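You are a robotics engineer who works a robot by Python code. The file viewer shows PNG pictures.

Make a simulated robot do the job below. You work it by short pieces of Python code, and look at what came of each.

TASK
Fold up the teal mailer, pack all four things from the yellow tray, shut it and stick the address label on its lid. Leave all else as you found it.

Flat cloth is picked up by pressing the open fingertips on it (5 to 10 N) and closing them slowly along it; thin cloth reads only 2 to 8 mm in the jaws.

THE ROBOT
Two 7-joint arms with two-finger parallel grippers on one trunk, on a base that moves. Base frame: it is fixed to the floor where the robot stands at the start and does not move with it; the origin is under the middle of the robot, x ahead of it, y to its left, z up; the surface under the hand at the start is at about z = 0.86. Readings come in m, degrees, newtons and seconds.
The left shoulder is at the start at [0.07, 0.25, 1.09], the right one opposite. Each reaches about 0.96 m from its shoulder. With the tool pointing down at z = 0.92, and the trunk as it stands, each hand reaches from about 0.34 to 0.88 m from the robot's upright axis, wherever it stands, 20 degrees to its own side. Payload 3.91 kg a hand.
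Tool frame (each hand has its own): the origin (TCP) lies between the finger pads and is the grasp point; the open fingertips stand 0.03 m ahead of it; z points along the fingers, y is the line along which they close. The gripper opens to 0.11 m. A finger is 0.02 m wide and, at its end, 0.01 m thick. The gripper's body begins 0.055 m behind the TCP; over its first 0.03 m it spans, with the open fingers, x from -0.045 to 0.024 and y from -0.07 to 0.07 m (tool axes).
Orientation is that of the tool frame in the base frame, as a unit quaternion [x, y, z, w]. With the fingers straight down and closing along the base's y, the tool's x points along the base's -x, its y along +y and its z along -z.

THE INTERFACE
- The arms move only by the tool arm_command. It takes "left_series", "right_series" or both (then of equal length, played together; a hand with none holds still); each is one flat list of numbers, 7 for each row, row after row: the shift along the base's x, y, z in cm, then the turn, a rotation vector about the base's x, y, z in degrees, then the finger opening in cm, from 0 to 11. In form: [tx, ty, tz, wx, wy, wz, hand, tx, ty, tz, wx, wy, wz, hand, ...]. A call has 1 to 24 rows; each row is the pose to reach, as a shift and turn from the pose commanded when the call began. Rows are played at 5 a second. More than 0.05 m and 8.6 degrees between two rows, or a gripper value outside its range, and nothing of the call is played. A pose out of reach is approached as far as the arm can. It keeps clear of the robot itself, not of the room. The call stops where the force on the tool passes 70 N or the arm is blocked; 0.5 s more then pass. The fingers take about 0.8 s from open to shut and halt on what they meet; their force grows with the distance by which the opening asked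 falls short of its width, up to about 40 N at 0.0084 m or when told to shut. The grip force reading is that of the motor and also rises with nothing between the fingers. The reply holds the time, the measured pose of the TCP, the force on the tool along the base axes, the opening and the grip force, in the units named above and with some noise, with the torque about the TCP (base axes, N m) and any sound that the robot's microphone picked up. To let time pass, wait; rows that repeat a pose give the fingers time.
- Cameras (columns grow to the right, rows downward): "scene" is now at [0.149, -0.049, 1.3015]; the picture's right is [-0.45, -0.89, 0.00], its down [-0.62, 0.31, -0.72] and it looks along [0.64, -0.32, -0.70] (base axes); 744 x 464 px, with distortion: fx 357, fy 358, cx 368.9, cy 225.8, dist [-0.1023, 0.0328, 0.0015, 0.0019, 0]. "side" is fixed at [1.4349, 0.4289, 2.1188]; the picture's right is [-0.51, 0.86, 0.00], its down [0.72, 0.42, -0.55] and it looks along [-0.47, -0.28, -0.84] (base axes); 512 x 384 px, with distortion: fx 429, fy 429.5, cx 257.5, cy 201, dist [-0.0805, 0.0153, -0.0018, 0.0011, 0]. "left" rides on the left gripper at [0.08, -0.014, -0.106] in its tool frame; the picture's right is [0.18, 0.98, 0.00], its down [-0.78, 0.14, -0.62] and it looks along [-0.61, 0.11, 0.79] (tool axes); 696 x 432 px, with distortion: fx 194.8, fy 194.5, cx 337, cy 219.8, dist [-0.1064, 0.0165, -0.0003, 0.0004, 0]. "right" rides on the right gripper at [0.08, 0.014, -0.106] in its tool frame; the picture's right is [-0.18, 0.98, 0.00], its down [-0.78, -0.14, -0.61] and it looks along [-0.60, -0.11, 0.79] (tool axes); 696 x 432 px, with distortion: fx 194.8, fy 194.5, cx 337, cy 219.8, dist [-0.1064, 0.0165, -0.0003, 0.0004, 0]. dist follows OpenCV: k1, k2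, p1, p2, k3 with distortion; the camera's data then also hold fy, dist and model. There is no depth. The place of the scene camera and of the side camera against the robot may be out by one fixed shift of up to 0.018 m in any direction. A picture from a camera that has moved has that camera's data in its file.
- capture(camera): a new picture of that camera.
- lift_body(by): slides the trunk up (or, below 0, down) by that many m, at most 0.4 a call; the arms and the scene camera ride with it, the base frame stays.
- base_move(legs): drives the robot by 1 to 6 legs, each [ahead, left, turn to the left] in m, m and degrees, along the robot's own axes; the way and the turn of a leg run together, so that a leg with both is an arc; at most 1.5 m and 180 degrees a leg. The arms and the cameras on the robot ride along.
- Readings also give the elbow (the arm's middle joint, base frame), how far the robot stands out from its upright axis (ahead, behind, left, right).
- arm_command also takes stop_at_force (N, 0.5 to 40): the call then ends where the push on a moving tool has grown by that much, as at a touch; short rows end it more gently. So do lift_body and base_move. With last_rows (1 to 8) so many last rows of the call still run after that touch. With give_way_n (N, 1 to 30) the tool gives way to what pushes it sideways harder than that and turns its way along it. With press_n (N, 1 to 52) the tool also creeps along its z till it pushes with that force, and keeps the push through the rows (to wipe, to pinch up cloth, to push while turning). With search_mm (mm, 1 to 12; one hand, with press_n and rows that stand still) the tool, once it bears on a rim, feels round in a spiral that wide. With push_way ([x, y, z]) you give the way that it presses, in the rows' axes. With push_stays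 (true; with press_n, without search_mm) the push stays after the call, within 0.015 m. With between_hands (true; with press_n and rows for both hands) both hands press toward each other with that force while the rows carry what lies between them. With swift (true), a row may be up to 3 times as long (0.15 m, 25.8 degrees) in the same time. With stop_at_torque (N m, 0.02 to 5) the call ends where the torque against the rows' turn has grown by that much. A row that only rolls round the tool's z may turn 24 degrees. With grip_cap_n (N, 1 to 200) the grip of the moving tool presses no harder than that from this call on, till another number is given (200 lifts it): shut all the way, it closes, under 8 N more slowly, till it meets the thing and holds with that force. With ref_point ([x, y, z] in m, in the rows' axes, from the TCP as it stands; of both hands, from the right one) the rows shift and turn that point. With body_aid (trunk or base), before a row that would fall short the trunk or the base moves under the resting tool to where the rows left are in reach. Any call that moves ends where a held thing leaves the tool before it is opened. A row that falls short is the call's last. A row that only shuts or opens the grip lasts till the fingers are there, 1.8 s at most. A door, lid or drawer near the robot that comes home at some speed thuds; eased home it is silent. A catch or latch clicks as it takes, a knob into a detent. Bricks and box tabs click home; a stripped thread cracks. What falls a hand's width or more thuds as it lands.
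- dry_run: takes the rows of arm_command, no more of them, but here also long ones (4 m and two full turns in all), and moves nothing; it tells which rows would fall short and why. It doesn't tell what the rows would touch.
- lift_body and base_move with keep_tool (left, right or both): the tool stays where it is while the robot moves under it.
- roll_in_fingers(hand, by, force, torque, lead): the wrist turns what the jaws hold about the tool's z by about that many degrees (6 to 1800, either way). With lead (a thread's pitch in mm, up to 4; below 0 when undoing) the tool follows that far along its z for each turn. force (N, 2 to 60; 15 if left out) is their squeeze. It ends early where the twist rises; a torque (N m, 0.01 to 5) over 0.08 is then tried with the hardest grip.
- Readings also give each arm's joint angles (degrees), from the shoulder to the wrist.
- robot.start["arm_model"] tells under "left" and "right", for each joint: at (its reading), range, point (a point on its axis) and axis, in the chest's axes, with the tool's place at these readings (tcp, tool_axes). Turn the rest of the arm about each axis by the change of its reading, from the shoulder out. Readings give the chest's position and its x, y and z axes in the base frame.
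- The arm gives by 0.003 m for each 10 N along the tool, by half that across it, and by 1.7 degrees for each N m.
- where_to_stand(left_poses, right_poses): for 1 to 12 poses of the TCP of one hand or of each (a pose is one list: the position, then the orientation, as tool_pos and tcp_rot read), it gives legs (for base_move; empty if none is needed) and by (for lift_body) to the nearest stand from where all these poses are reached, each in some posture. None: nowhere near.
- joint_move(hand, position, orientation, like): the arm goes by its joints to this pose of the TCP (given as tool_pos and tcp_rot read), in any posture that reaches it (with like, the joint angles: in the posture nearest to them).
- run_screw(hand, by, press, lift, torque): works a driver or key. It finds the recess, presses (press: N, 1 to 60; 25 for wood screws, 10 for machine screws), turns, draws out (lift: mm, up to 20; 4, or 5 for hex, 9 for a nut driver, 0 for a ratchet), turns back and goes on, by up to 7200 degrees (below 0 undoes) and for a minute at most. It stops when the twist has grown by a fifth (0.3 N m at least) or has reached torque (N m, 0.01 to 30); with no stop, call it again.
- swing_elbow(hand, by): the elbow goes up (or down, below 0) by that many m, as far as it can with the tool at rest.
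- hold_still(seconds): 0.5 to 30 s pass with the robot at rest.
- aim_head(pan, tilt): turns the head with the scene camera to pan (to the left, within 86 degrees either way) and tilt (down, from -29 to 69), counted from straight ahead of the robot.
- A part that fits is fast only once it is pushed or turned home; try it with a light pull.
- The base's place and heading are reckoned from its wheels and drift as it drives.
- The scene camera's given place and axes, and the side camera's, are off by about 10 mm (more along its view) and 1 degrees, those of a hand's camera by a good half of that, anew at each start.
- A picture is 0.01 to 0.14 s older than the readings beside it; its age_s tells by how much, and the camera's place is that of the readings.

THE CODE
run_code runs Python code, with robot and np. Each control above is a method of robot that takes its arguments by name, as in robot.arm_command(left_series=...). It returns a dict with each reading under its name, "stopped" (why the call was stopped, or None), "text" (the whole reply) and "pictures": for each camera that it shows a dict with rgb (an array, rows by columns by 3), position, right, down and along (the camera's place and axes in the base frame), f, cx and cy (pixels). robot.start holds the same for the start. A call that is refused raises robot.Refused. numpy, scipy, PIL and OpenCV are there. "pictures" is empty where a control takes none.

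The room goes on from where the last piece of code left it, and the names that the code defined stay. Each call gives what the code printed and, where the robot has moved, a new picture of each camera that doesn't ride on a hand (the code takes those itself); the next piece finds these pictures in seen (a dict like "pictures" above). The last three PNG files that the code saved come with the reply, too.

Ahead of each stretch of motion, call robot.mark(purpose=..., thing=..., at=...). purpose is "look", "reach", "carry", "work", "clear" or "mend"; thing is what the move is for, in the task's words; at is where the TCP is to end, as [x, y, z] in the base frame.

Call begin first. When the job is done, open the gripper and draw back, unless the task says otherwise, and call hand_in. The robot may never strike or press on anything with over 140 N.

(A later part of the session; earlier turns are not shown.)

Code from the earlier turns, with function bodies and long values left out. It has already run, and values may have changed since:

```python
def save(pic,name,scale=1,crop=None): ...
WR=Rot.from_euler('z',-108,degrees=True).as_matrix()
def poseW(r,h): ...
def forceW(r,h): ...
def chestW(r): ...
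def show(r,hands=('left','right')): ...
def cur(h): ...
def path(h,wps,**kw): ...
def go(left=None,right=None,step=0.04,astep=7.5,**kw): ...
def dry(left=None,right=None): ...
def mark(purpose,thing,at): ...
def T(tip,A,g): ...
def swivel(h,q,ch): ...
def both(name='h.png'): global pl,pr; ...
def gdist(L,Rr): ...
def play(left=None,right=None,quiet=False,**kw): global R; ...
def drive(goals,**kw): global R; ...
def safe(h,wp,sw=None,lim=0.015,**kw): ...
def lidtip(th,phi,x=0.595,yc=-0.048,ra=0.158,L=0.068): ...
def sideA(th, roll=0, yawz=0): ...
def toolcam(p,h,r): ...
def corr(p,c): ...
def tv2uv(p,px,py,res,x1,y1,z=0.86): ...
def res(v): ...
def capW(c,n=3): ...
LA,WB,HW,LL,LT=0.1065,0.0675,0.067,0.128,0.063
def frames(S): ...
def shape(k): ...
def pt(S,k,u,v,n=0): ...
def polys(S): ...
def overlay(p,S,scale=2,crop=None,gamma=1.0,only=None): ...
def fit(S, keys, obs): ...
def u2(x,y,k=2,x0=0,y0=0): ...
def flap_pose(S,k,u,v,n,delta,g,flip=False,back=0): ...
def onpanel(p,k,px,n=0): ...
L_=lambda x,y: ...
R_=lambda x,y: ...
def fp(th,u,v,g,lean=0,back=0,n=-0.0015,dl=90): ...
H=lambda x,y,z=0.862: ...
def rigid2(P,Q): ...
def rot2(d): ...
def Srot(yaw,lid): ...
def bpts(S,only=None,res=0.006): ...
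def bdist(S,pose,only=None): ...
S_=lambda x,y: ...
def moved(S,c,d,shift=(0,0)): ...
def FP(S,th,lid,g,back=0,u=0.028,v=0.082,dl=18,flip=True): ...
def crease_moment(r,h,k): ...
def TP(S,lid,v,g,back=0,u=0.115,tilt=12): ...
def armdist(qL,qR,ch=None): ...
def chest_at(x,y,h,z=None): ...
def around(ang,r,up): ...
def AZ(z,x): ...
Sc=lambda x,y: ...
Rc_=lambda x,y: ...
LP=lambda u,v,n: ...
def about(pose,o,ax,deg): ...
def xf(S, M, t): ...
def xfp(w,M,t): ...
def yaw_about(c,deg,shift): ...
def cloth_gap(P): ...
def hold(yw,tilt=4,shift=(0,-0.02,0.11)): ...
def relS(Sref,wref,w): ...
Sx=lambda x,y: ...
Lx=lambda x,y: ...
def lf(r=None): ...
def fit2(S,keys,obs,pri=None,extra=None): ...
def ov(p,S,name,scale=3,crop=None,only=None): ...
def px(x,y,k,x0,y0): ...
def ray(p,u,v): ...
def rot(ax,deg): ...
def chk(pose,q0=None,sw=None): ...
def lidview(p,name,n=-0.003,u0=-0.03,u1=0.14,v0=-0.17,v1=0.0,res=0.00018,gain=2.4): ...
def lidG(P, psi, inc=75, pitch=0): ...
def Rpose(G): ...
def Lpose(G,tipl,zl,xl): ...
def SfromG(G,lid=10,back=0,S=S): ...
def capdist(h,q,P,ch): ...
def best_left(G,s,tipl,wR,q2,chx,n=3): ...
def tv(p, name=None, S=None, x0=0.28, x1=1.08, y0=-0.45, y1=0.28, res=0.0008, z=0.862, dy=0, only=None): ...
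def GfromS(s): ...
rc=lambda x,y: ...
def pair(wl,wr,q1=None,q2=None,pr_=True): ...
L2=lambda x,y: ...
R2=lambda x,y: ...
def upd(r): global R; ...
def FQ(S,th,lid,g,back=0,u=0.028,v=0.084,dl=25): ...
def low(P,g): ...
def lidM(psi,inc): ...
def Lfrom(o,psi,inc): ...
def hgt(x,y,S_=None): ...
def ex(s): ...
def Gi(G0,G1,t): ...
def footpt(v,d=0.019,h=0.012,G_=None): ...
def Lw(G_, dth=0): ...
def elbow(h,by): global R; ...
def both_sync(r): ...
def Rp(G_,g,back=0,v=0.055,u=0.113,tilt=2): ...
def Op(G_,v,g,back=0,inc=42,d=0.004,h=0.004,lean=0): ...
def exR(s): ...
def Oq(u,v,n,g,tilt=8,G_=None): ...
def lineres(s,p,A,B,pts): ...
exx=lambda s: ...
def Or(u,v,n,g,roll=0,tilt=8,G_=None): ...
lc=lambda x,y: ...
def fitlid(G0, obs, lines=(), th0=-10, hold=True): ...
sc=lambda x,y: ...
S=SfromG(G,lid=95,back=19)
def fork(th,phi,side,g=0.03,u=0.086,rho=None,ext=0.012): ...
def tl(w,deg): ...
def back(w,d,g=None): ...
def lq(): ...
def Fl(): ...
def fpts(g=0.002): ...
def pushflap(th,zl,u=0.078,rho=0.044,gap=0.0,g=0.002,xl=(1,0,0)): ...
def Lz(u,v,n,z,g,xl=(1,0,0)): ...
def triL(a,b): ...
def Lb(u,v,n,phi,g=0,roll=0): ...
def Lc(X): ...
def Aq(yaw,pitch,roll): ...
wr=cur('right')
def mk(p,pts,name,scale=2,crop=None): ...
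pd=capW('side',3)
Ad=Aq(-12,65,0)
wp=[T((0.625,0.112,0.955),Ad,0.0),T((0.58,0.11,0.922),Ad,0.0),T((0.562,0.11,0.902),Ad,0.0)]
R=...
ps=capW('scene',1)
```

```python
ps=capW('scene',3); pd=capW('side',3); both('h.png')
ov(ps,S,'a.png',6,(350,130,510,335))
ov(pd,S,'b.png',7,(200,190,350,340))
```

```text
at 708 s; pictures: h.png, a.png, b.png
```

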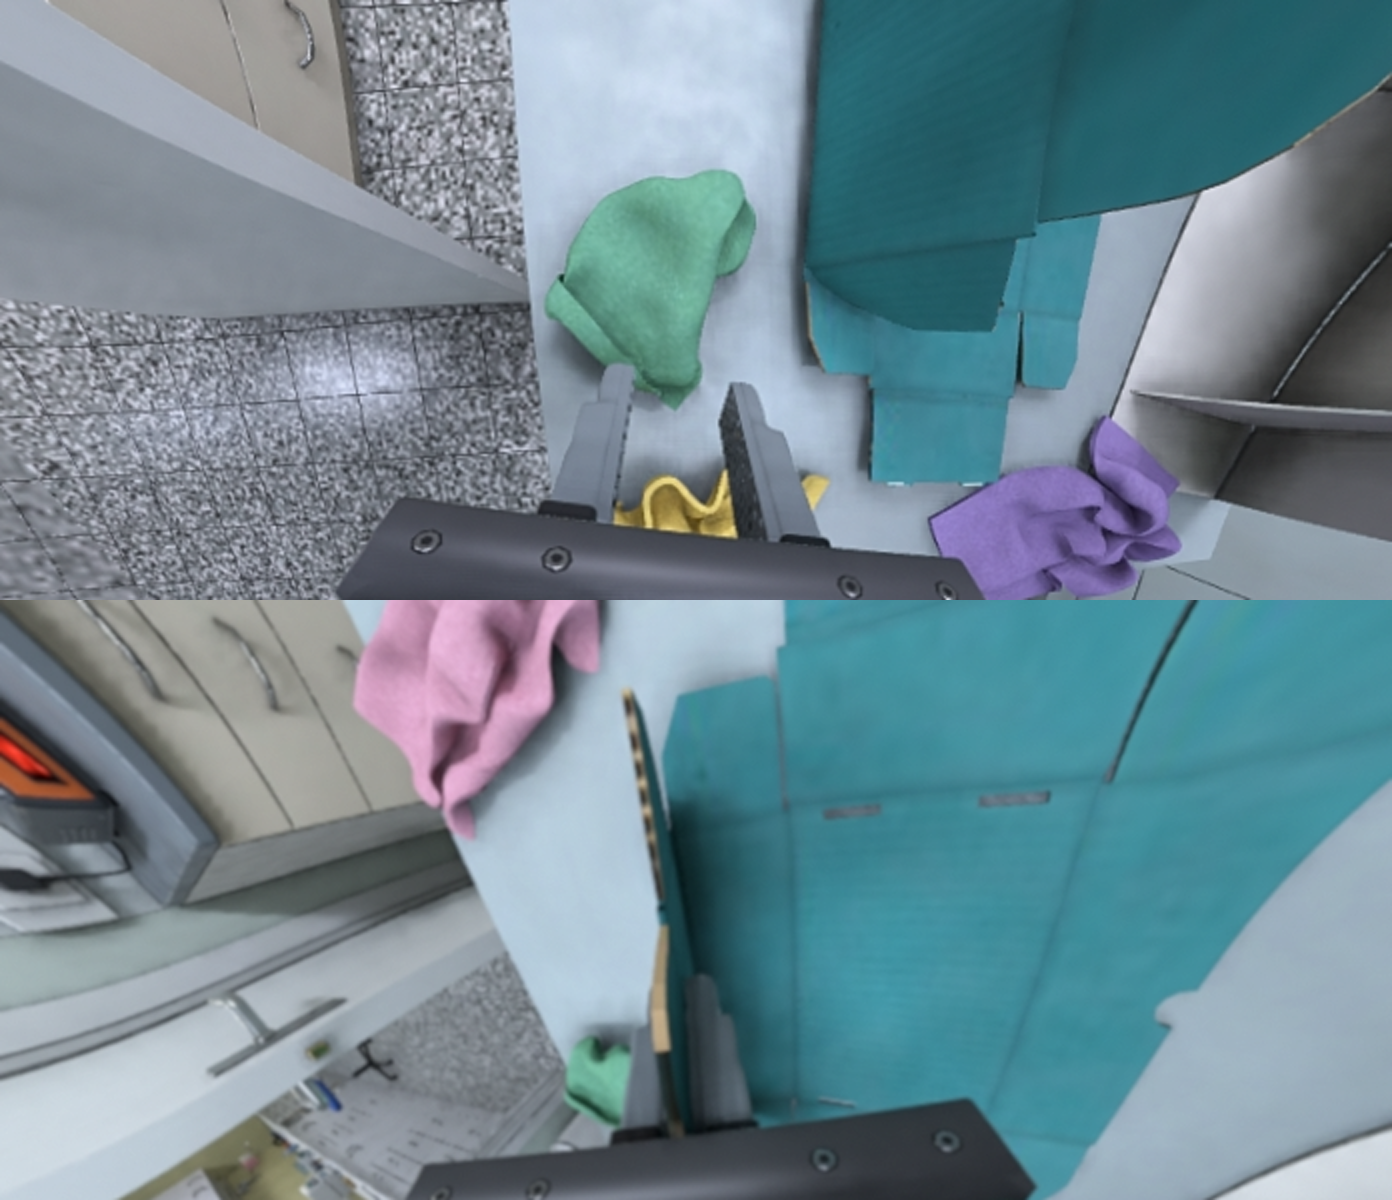

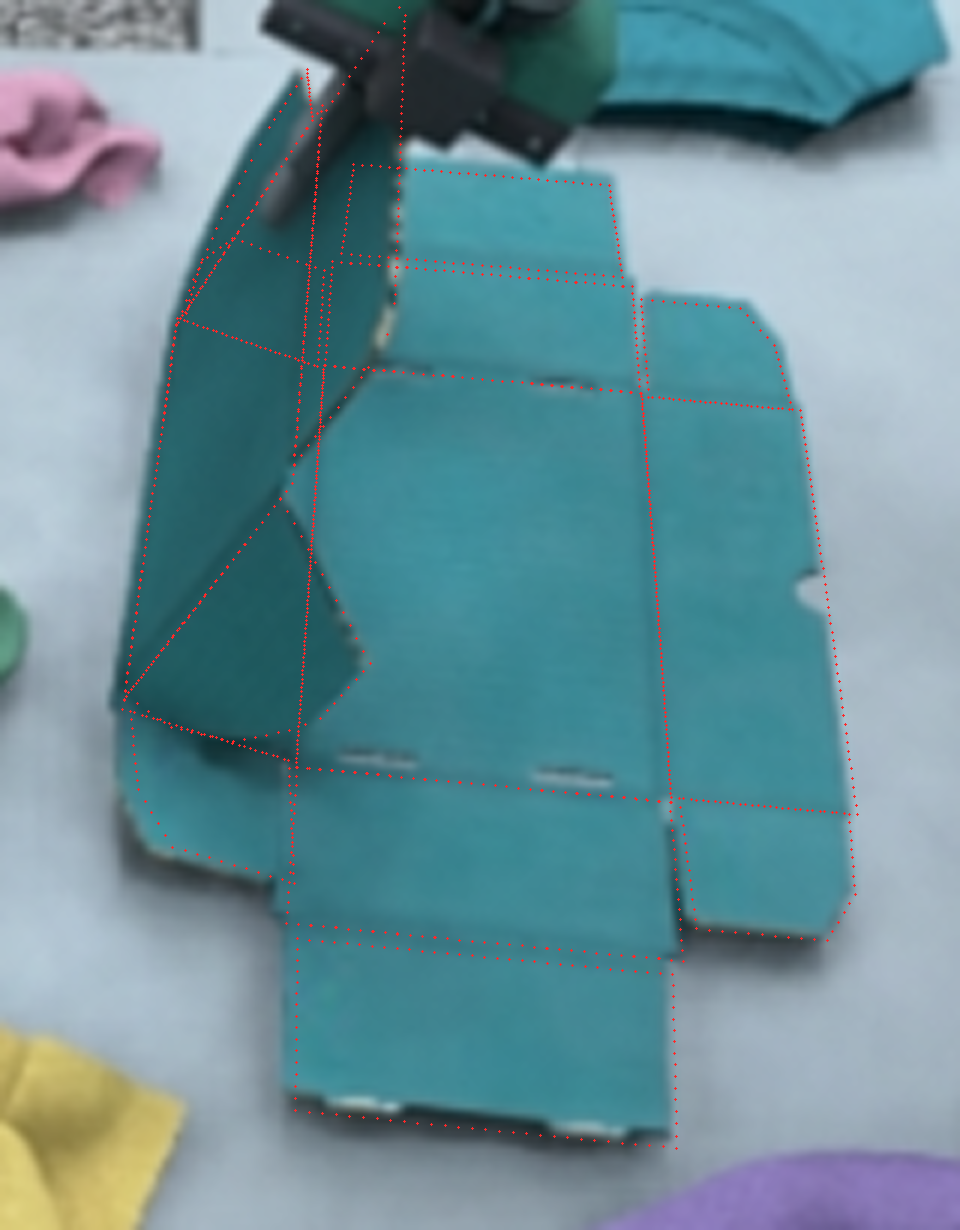

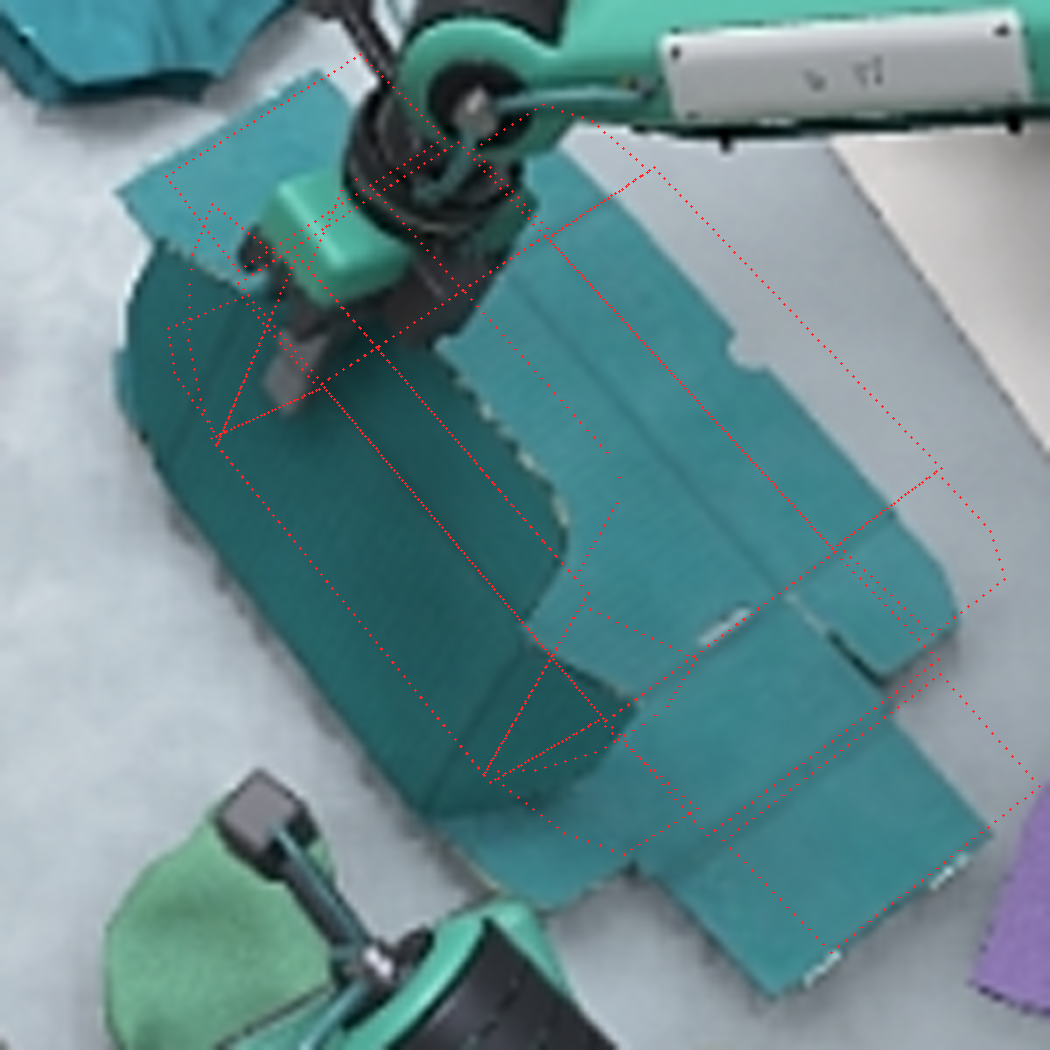

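```python
def LF(S,k='lid'):
    o,U,V,N=frames(S)[k]; return o,np.array([U,V,N]).T
o,M=LF(S); pR,AR,_=cur('right')
relp=M.T@(pR-o); relA=M.T@AR
print(relp.round(4),relA.round(2))
S1=dict(S); S1.update(pitch=0.3,roll=0,z=0.8588,sideN=0)
def RZ(back,phi,S_=None):
    s=dict(S1 if S_ is None else S_); s.update(back=back,lid=phi-back); o,M=LF(s); return (o+M@relp,M@relA,0.0),s
print(RZ(19,114)[0][0]-pR)
Xp=pt(S1,'innN',0.033,0,0.002); print(Xp)
Ap=Aq(S['yaw'],60,0)
wpin=T(Xp+np.array([0,0,0.005]),Ap,0.09)
wpL=[T((0.50,0.03,0.995),Aq(-8,62,0),0.06),T(Xp+np.array([-0.012,0.01,0.07]),Ap,0.09),T(Xp+np.array([-0.002,0,0.025]),Ap,0.09)]
dry(left=path('left',wpL+[wpin]))
for w in path('left',wpL): print(bdist(S,w)[0],end=' ')
print()
ZF=[(19,114),(35,113),(50,110),(70,106),(90,100),(110,92),(130,82),(150,72),(165,65)]
ch=chestW(R); qL=np.array(R['left_joint angles']); qR=np.array(R['right_joint angles']); swL=swivel('left',qL,ch); swR=swivel('right',qR,ch)
for b,f in ZF:
    w,s=RZ(b,f); print(b,f,w[0].round(3),bdist(s,wpin,only=['lid','dustN','tuck','eBN','back'])[0],end=' '); pair(wpin,w)
dry(right=[RZ(b,f)[0] for b,f in ZF])
```

```text
[ 0.1372  0.0511 -0.0005] [[ 0.08 -0.02 -1.  ]
 [ 1.   -0.    0.08]
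 [ 0.01  1.   -0.02]]
[-0.0024 -0.0002  0.0022]
[ 0.4932 -0.1113  0.8619]
every row is in reach
0.118 0.108 0.101 0.086 0.081 0.075 0.059 0.029 0.012 
19 114 [ 0.765 -0.056  1.006] 0.039 [  70.   -0. -109.   97.   37.  -80.  -76.] 0.0 [  88.   20. -109.   61.  -63.   52.   38.] 0.0 arm 0.174 g 0.183 door 0.278 board 0.079
35 113 [ 0.764 -0.063  1.023] 0.039 [  70.   -0. -109.   97.   37.  -80.  -76.] 0.0 [  90.   21. -109.   62.  -64.   53.   39.] 0.0 arm 0.182 g 0.192 door 0.278 board 0.09
50 110 [ 0.764 -0.068  1.039] 0.039 [  70.   -0. -109.   97.   37.  -80.  -76.] 0.0 [  92.   21. -109.   62.  -66.   57.   41.] 0.0 arm 0.187 g 0.195 door 0.278 board 0.102
70 106 [ 0.763 -0.079  1.053] 0.039 [  70.   -0. -109.   97.   37.  -80.  -76.] 0.0 [  93.   21. -109.   63.  -69.   60.   43.] 0.0 arm 0.194 g 0.2 door 0.278 board 0.114
90 100 [ 0.762 -0.088  1.061] 0.04 [  70.   -0. -109.   97.   37.  -80.  -76.] 0.0 [  94.   20. -109.   63.  -73.   65.   46.] 0.0 arm 0.2 g 0.206 door 0.278 board 0.121
110 92 [ 0.762 -0.092  1.059] 0.039 [  70.   -0. -109.   97.   37.  -80.  -76.] 0.0 [  94.   18. -108.   61.  -79.   72.   48.] 0.0 arm 0.202 g 0.209 door 0.278 board 0.121
130 82 [ 0.762 -0.088  1.046] 0.04 [  70.   -0. -109.   97.   37.  -80.  -76.] 0.0 [  92.   13. -108.   57.  -86.   79.   50.] 0.0 arm 0.185 g 0.206 door 0.278 board 0.115
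150 72 [ 0.763 -0.08   1.022] 0.042 [  70.   -0. -109.   97.   37.  -80.  -76.] 0.0 [  89.    7. -109.   50.  -93.   85.   50.] 0.0 arm 0.154 g 0.2 door 0.278 board 0.11
165 65 [ 0.763 -0.071  1.   ] 0.044 [  70.   -0. -109.   97.   37.  -80.  -76.] 0.0 [  86.    1. -109.   42.  -97.   89.   49.] 0.0 arm 0.123 g 0.196 door 0.278 board 0.111
every row is in reach
at 708 s; pictures: scene, side
```

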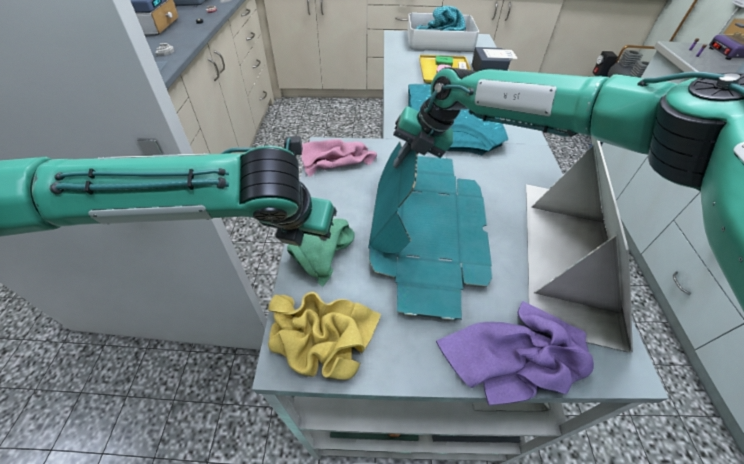

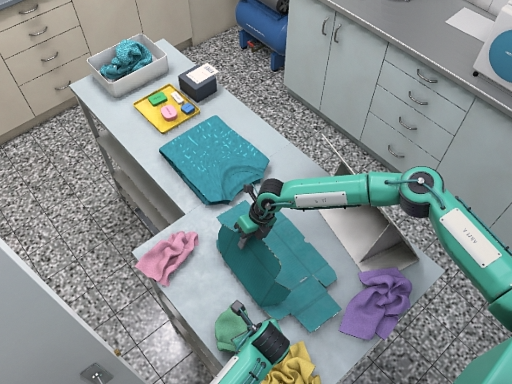

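```python
mark('reach','teal mailer',wpin[0])
R=go(left=wpL+[T(Xp+np.array([0,0,0.008]),Ap,0.09)],quiet=True)
mark('work','teal mailer',wpin[0])
w=T(Xp+np.array([0,0,0.005]),Ap,0.09)
R=play(left=[w]*5,press_n=22,push_way=[0,0,-1],push_stays=True)
show(R,['right'])
both('h.png')
```

```text
t 712.0 stopped: None
  left tcp [ 0.4781 -0.1086  0.893 ] tip [ 0.4932 -0.1097  0.8671] z [ 0.51 -0.04 -0.86] F [ 0.5  4.  21. ] T [-0.07 -0.14  0.04] w 0.0899 gf 0.1 
     elbow [0.42 0.26 1.13] [63.7, 1.6, -103.5, 97.1, 31.0, -84.2, -81.2]
  >> left joints allow a turn about the tool's z of: [120.0, -190.0]
t 712.0 stopped: None
  right tcp [ 0.7662 -0.056   1.0058] tip [ 0.769  -0.0436  0.9786] z [ 0.09  0.41 -0.91] F [ 2.4 -1.3  1.5] T [-0.09  0.04  0.01] w 0.0021 gf 40.3 
     elbow [ 0.47 -0.35  1.29] [88.2, 20.0, -109.4, 59.8, -62.8, 52.6, 38.0]
  >> left joints allow a turn about the tool's z of: [120.0, -190.0]
at 712 s; pictures: scene, side, h.png
```

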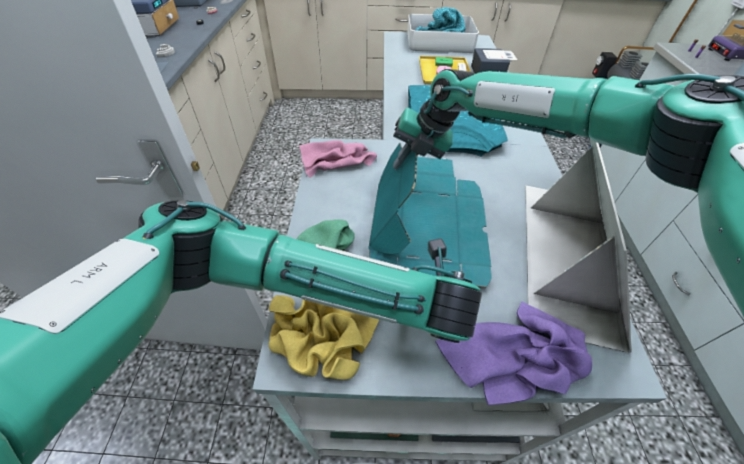

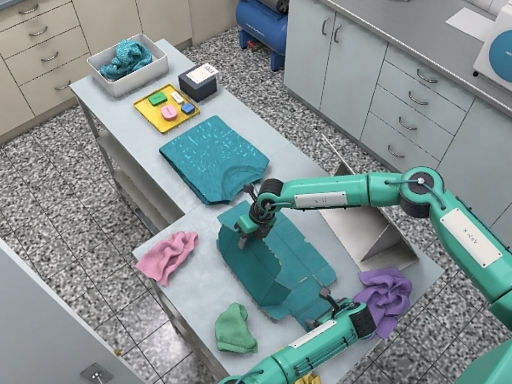

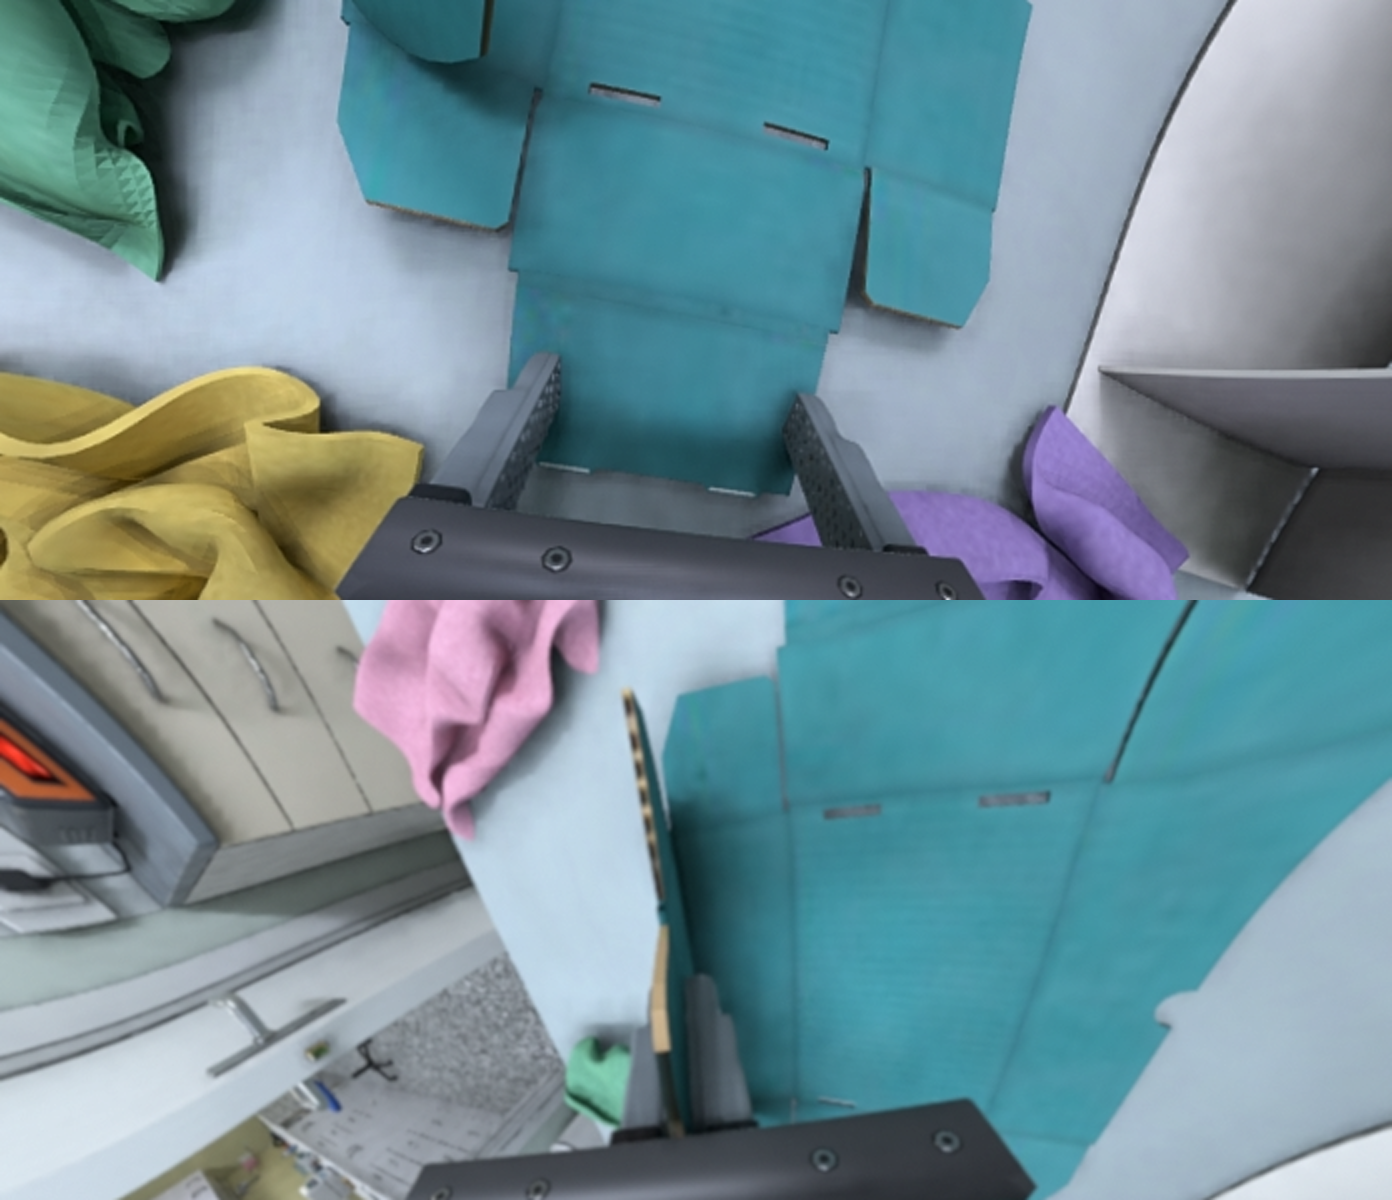

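```python
mark('work','teal mailer',RZ(90,100)[0][0])
def zrows(pts,db=8):
    out=[]
    for (b0,f0),(b1,f1) in zip(pts[:-1],pts[1:]):
        n=int(np.ceil(max(abs(b1-b0)/db,abs(f1-f0)/5)))
        for i in range(1,n+1): out.append(RZ(b0+(b1-b0)*i/n,f0+(f1-f0)*i/n)[0])
    return out
R=play(right=zrows(ZF[:5]))
show(R,['left'])
Sx=RZ(90,100)[1]
both('h.png'); ps=capW('scene',1); ov(ps,Sx,'a.png',5,(350,90,520,300))
```

```text
t 714.5 stopped: None
  right tcp [ 0.7621 -0.0852  1.063 ] tip [ 0.7649 -0.0789  1.0338] z [ 0.09  0.21 -0.97] F [0.1 6.1 0.6] T [ 0.76 -0.01 -0.38] w 0.0023 gf 40.0 
     elbow [ 0.46 -0.35  1.35] [97.2, 19.9, -114.7, 63.7, -67.5, 61.4, 45.7]
  >> right joints allow a turn about the tool's z of: [140.0, -220.0]
t 714.5 stopped: None
  left tcp [ 0.4778 -0.1103  0.8933] tip [ 0.4929 -0.1117  0.8675] z [ 0.51 -0.05 -0.86] F [-0.   1.4 21.9] T [ 0.01 -0.16 -0.56] w 0.0899 gf 0.0 
     elbow [0.42 0.26 1.13] [63.8, 1.7, -103.7, 97.2, 31.0, -83.6, -81.9]
  >> right joints allow a turn about the tool's z of: [140.0, -220.0]
at 714 s; pictures: scene, side, h.png, a.png
```

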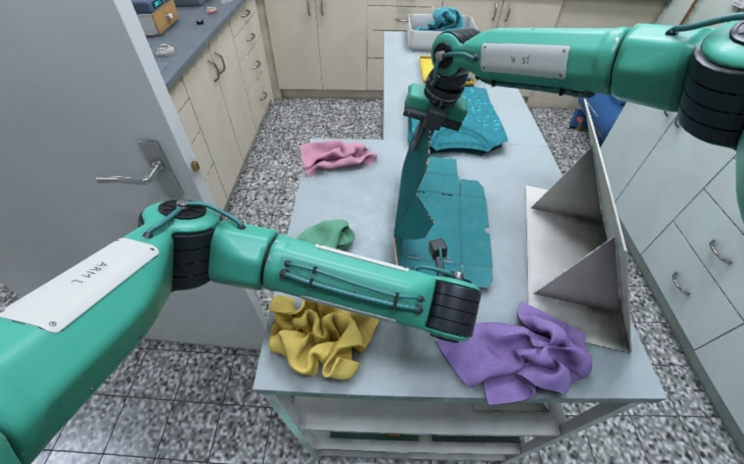

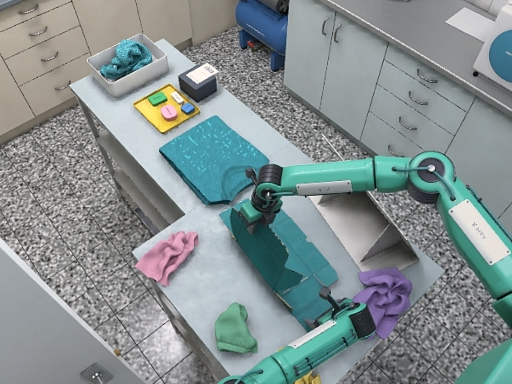

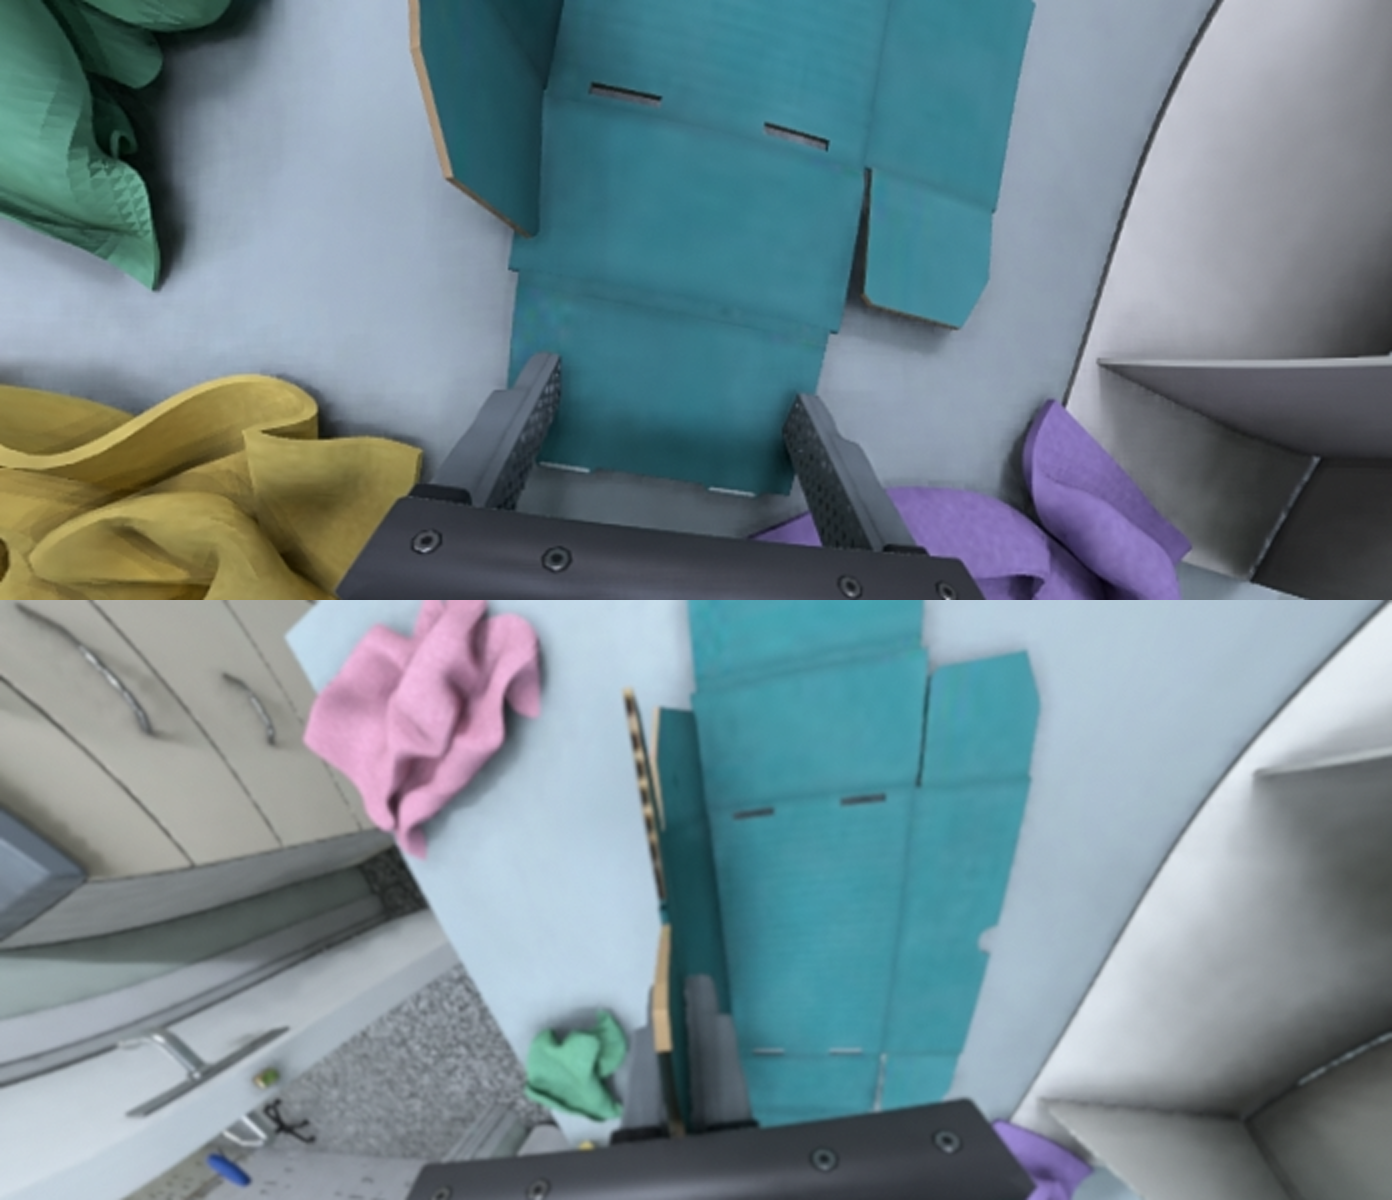

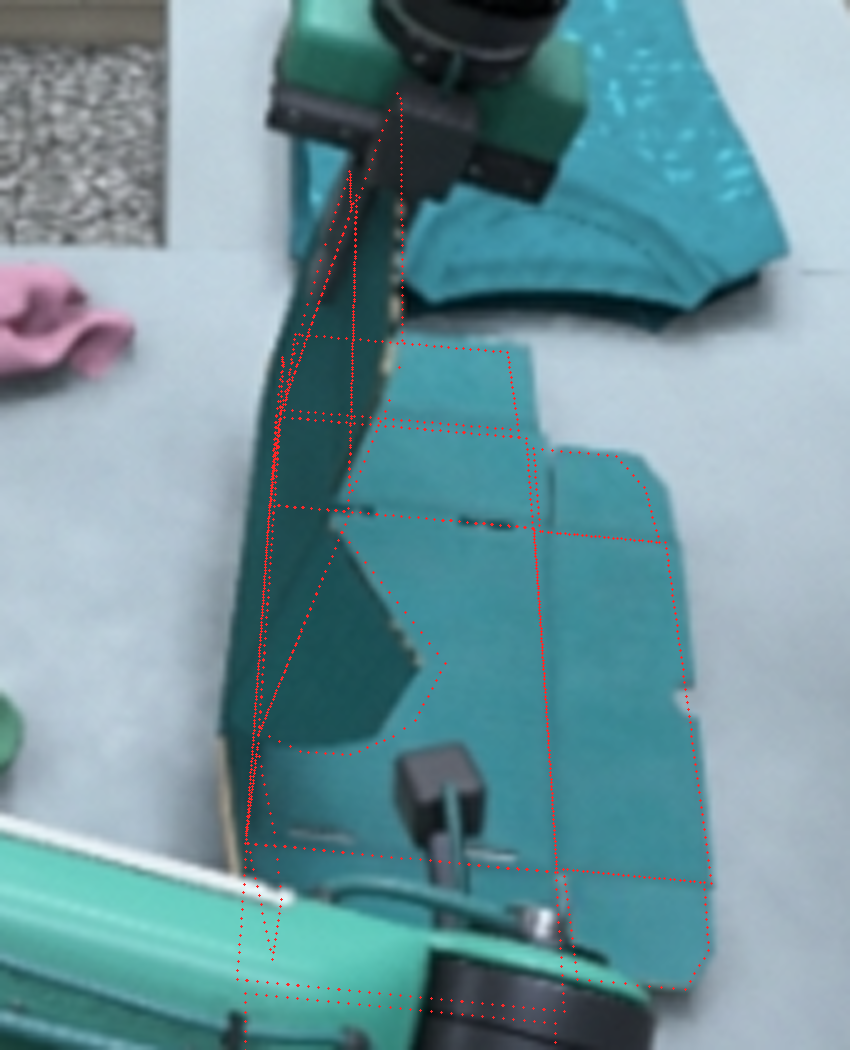

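```python
S1['yaw']=-5.2; S1['y']=S1['y']-0.003
mark('work','teal mailer',RZ(150,72)[0][0])
R=play(right=zrows([(90,100),(110,92),(130,82),(150,72)]))
show(R,['left'])
Sx=RZ(150,72)[1]
both('h.png'); ps=capW('scene',1); ov(ps,Sx,'a.png',5,(350,90,520,300))
```

```text
t 716.8 stopped: None
  right tcp [ 0.7644 -0.0803  1.037 ] tip [ 0.7654 -0.0893  1.0084] z [ 0.03 -0.3  -0.95] F [ 6.5  4.9 22.8] T [-0.06  0.62 -0.42] w 0.0024 gf 40.1 
     elbow [ 0.48 -0.23  1.34] [96.3, 2.9, -125.8, 48.5, -74.9, 79.2, 49.3]
  >> right joints allow a turn about the tool's z of: [120.0, -220.0]
t 716.8 stopped: None
  left tcp [ 0.4766 -0.1104  0.8926] tip [ 0.4917 -0.1117  0.8668] z [ 0.51 -0.04 -0.86] F [ 1.1 -2.7 21.2] T [ 0.01 -0.16 -0.09] w 0.0899 gf 0.1 
     elbow [0.41 0.26 1.13] [63.7, 1.4, -103.6, 96.7, 30.9, -83.8, -81.5]
  >> right joints allow a turn about the tool's z of: [120.0, -220.0]
at 718 s; pictures: scene, side, h.png, a.png
```

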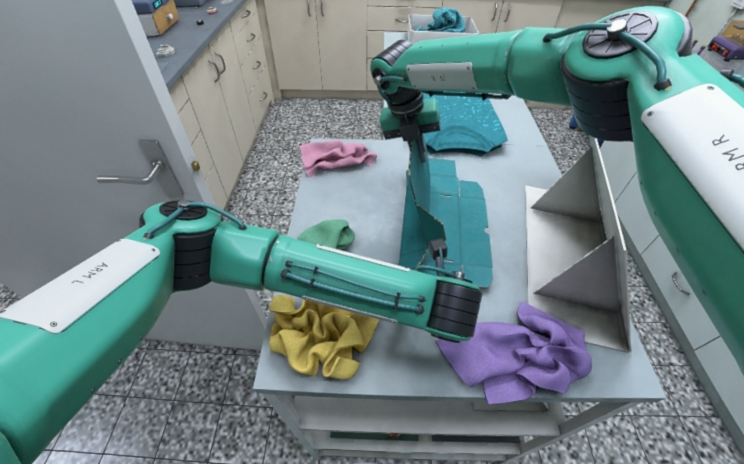

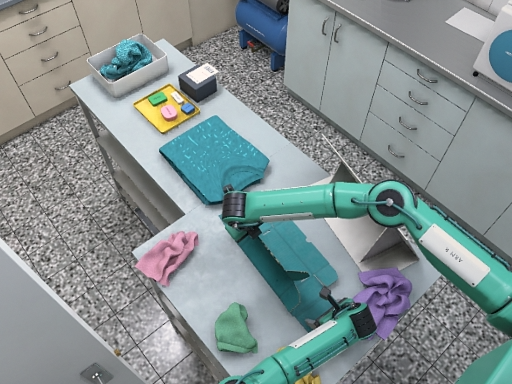

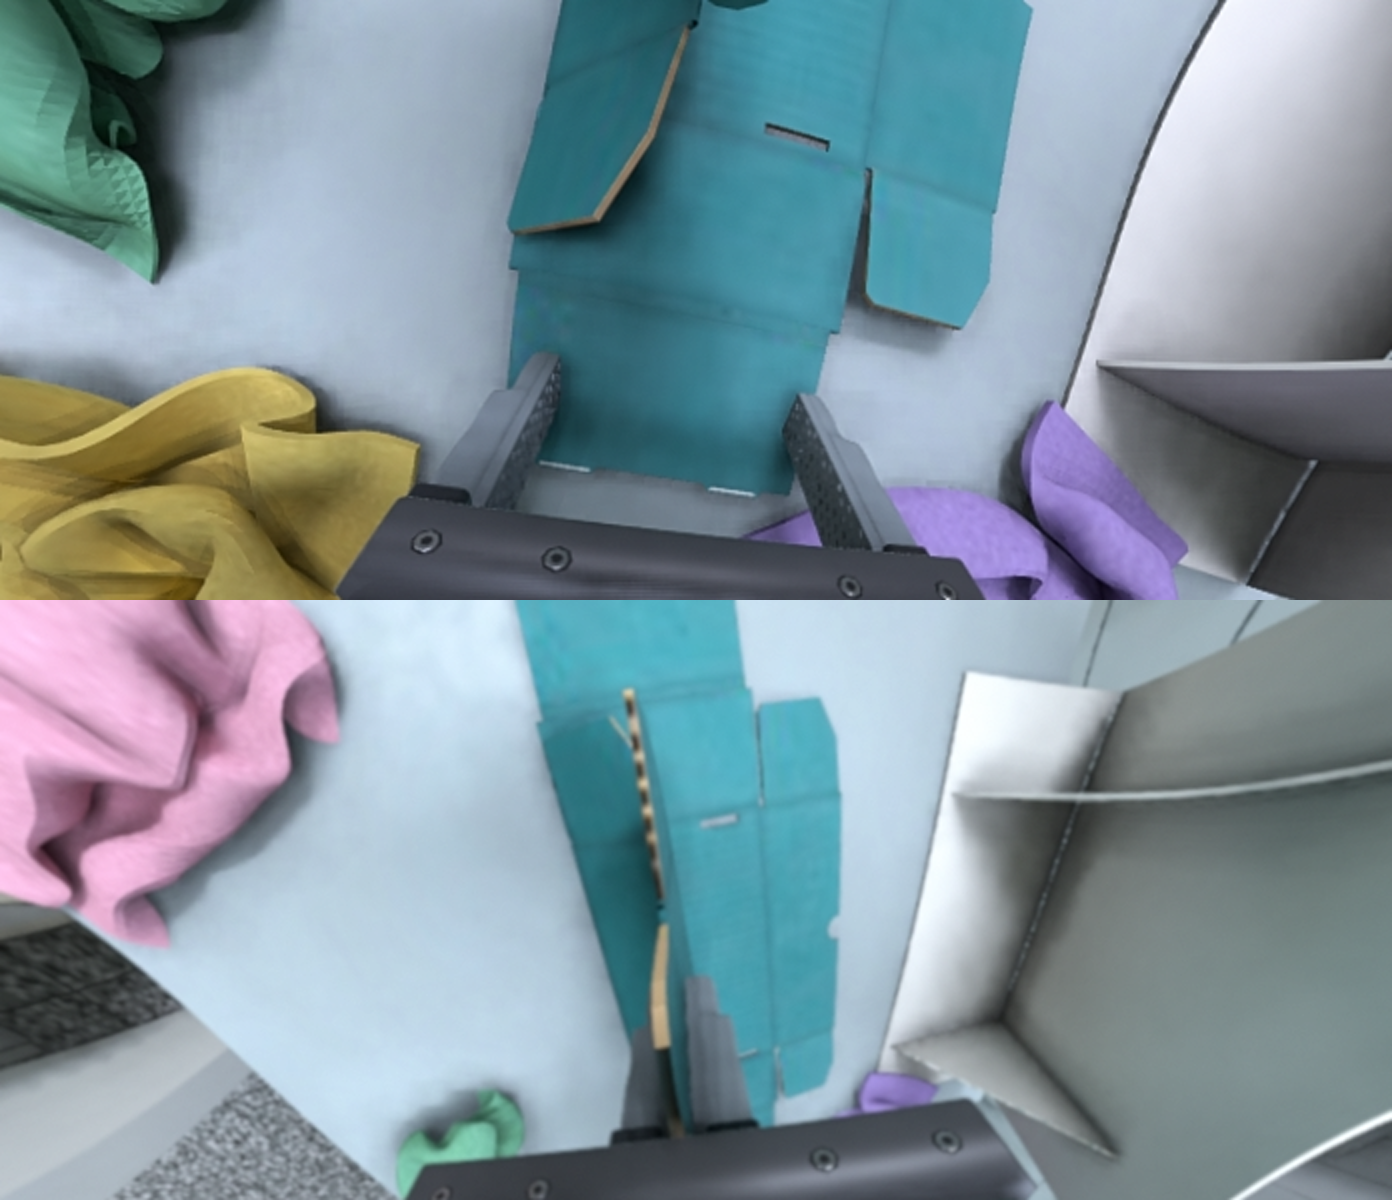

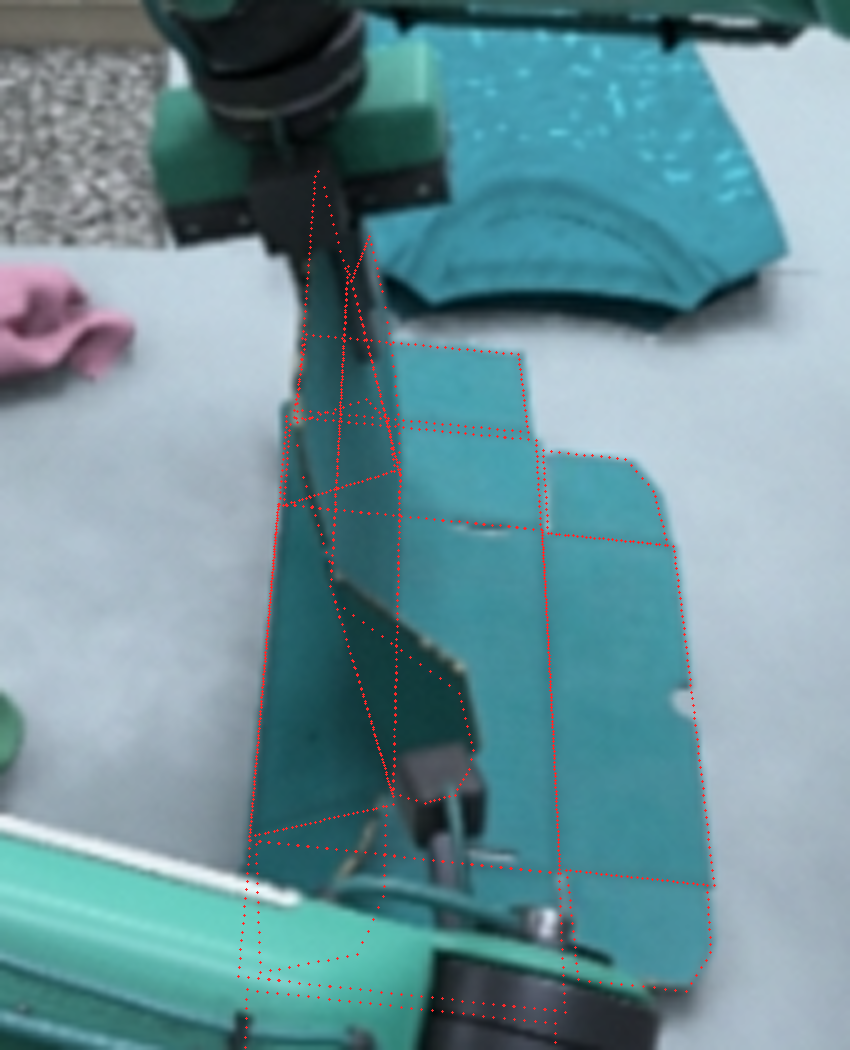

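```python
def angs(r,S_=None):
    s=S1 if S_ is None else S_
    p,A_=poseW(r,'right'); M=A_@relA.T; o=p-M@relp
    b0,a_,b_,n_=frames(s)['base']; h=b0+WB*b_; d=o-h
    back=np.degrees(np.arctan2(d@n_,d@b_)); phi=np.degrees(np.arctan2(M[:,0]@n_,M[:,0]@b_))
    F=forceW(r,'right'); Tq=np.array(r['right_wrist_torque'])@WR
    M2=(Tq-np.cross(o-p,F))@a_; M1=(Tq-np.cross(h-p,F))@a_
    print('back %.1f phi %.1f lid %.1f r %.4f  Mlid %.3f Mback %.3f F'%(back,phi,phi-back,np.hypot(d@n_,d@b_),M2,M1),F.round(1))
angs(R)
R=play(right=[RZ(140,70)[0],RZ(130,68)[0]]+[RZ(127,66)[0]]*4); angs(R)
R=robot.hold_still(seconds=1.0); angs(R)
R=robot.hold_still(seconds=5.0); angs(R)
```

```text
back 138.4 phi 71.6 lid -66.8 r 0.0740  Mlid 0.177 Mback -1.353 F [ 6.5  4.9 22.8]
t 720.5 stopped: None
  right tcp [ 0.7664 -0.0527  1.0425] tip [ 0.7673 -0.0648  1.015 ] z [ 0.03 -0.4  -0.92] F [ 3.7 -1.4  5.9] T [-0.27  0.42 -0.21] w 0.0024 gf 39.8 
     elbow [ 0.47 -0.19  1.33] [94.9, -3.9, -127.5, 41.0, -76.0, 84.8, 48.7]
  >> right joints allow a turn about the tool's z of: [120.0, -220.0]
back 124.9 phi 65.3 lid -59.6 r 0.0731  Mlid 0.165 Mback -0.017 F [ 3.7 -1.4  5.9]
back 124.8 phi 65.3 lid -59.5 r 0.0730  Mlid 0.262 Mback 0.098 F [ 2.3 -1.8  6.2]
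back 124.7 phi 65.3 lid -59.4 r 0.0728  Mlid 0.204 Mback -0.036 F [ 2.4 -1.   6.9]
at 727 s; pictures: scene, side
```

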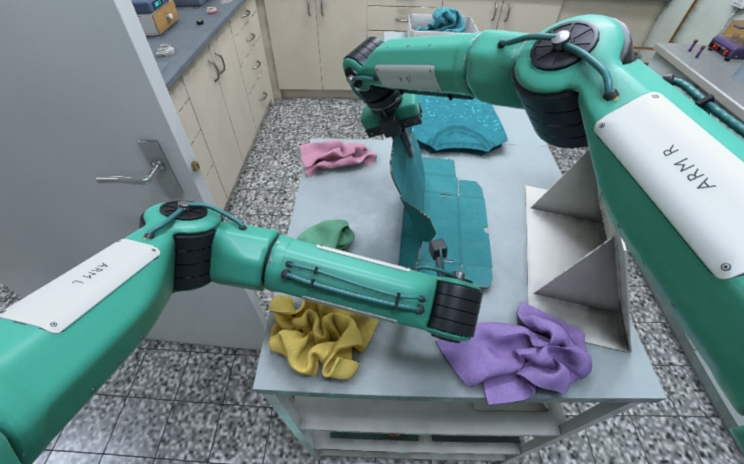

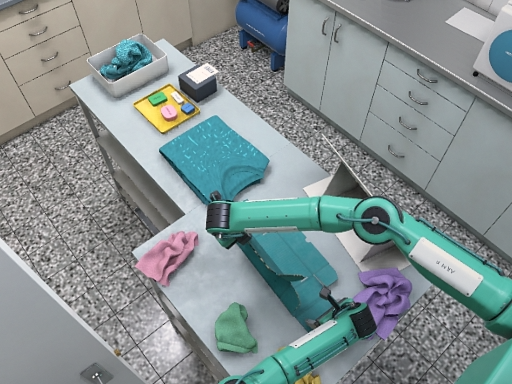

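```python
HWx=0.005
def RZ(back,phi,S_=None,dr=None):
    s=dict(S1 if S_ is None else S_); s.update(back=back,lid=phi-back); o,M=LF(s); o=o+frames(s)['back'][1]*(HWx*min(1,max(0,(back-70)/50)) if dr is None else dr)
    return (o+M@relp,M@relA,0.0),s
ch=chestW(R); qL=np.array(R['left_joint angles']); qR=np.array(R['right_joint angles']); swL=swivel('left',qL,ch); swR=swivel('right',qR,ch)
for f in (58,50,45,40):
    pair(wpin,RZ(131,f)[0])
    dry(right=path('right',[RZ(131,f)[0]]))
```

```text
[  64.    1. -103.   96.   32.  -83.  -82.] 0.0 [  90.  -10. -129.   29.  -81.   90.   45.] 0.0 arm 0.118 g 0.212 door 0.289 board 0.17
every row is in reach
[  64.    1. -103.   96.   32.  -83.  -82.] 0.0 [  81.  -22. -147.    6.  -72.   94.   34.] 0.315 arm 0.045 g 0.215 door 0.289 board 0.192
right hand would fall short: row 4 (row 4: joint 2, 4 at its end (1 is at the shoulder); short by 0.004 m and 2.0 degrees; the last pose is in reach with the trunk moved by -0.05 m; with body_aid the robot looks for a place from which the rows are in reach)
[  64.    1. -103.   96.   32.  -83.  -82.] 0.0 [  79.  -23. -141.    6.  -82.   95.   35.] 0.985 arm 0.034 g 0.218 door 0.289 board 0.196
right hand would fall short: row 3, 4 (row 3: the arm is stretched; short by 0.008 m and 4.0 degrees; no clear posture reaches the last pose from here; it does with the base 0.1 m ahead and 0.0 to the left; it does with the tool turned by [-21.0, -14.0, 16.0] degrees about the base axes; with body_aid the robot looks for a place from which the rows are in reach)
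[  64.    1. -103.   96.   32.  -83.  -82.] 0.0 [  78.  -23. -129.    8.  -99.   97.   37.] 1.632 arm 0.028 g 0.221 door 0.289 board 0.197
right hand would fall short: row 3, 4, 5 (row 3: the arm is stretched; short by 0.006 m and 2.0 degrees; no clear posture reaches the last pose from here; it does with the base 0.071 m ahead and 0.071 to the left; it does with the tool turned by [-20.0, -14.0, 17.0] degrees about the base axes; with body_aid the robot looks for a place from which the rows are in reach)
at 727 s; pictures: scene, side
```

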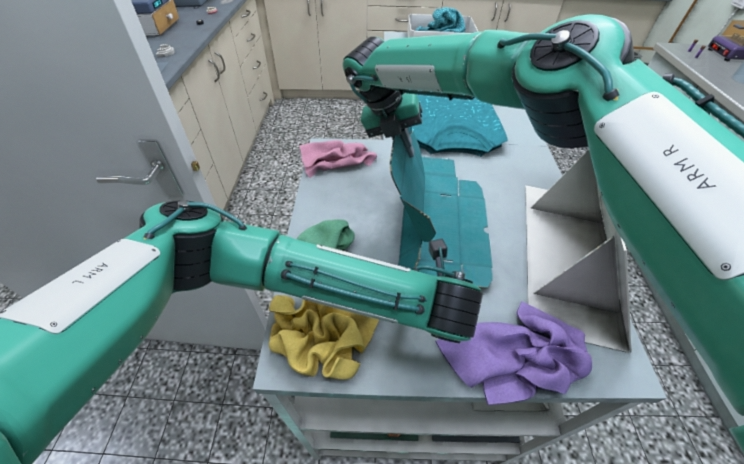

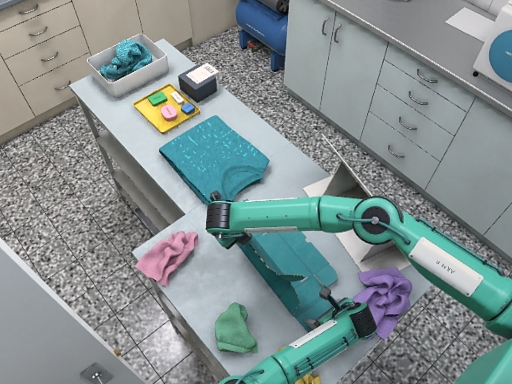

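```python
R=play(right=zrows([(127,66),(105,76),(88,84)])+[RZ(88,84)[0]]*2); angs(R)
both('h.png')
```

```text
t 728.2 stopped: None
  right tcp [ 0.7669 -0.0523  1.0673] tip [ 0.7687 -0.0552  1.0375] z [ 0.06 -0.1  -0.99] F [ 2.1 -0.5  3.3] T [-0.17  0.19 -0.07] w 0.0024 gf 40.5 
     elbow [ 0.47 -0.26  1.36] [98.4, 6.8, -119.7, 53.1, -71.9, 74.1, 49.8]
  >> right joints allow a turn about the tool's z of: [130.0, -220.0]
back 89.6 phi 83.6 lid -5.9 r 0.0729  Mlid -0.090 Mback -0.066 F [ 2.1 -0.5  3.3]
at 728 s; pictures: scene, side, h.png
```

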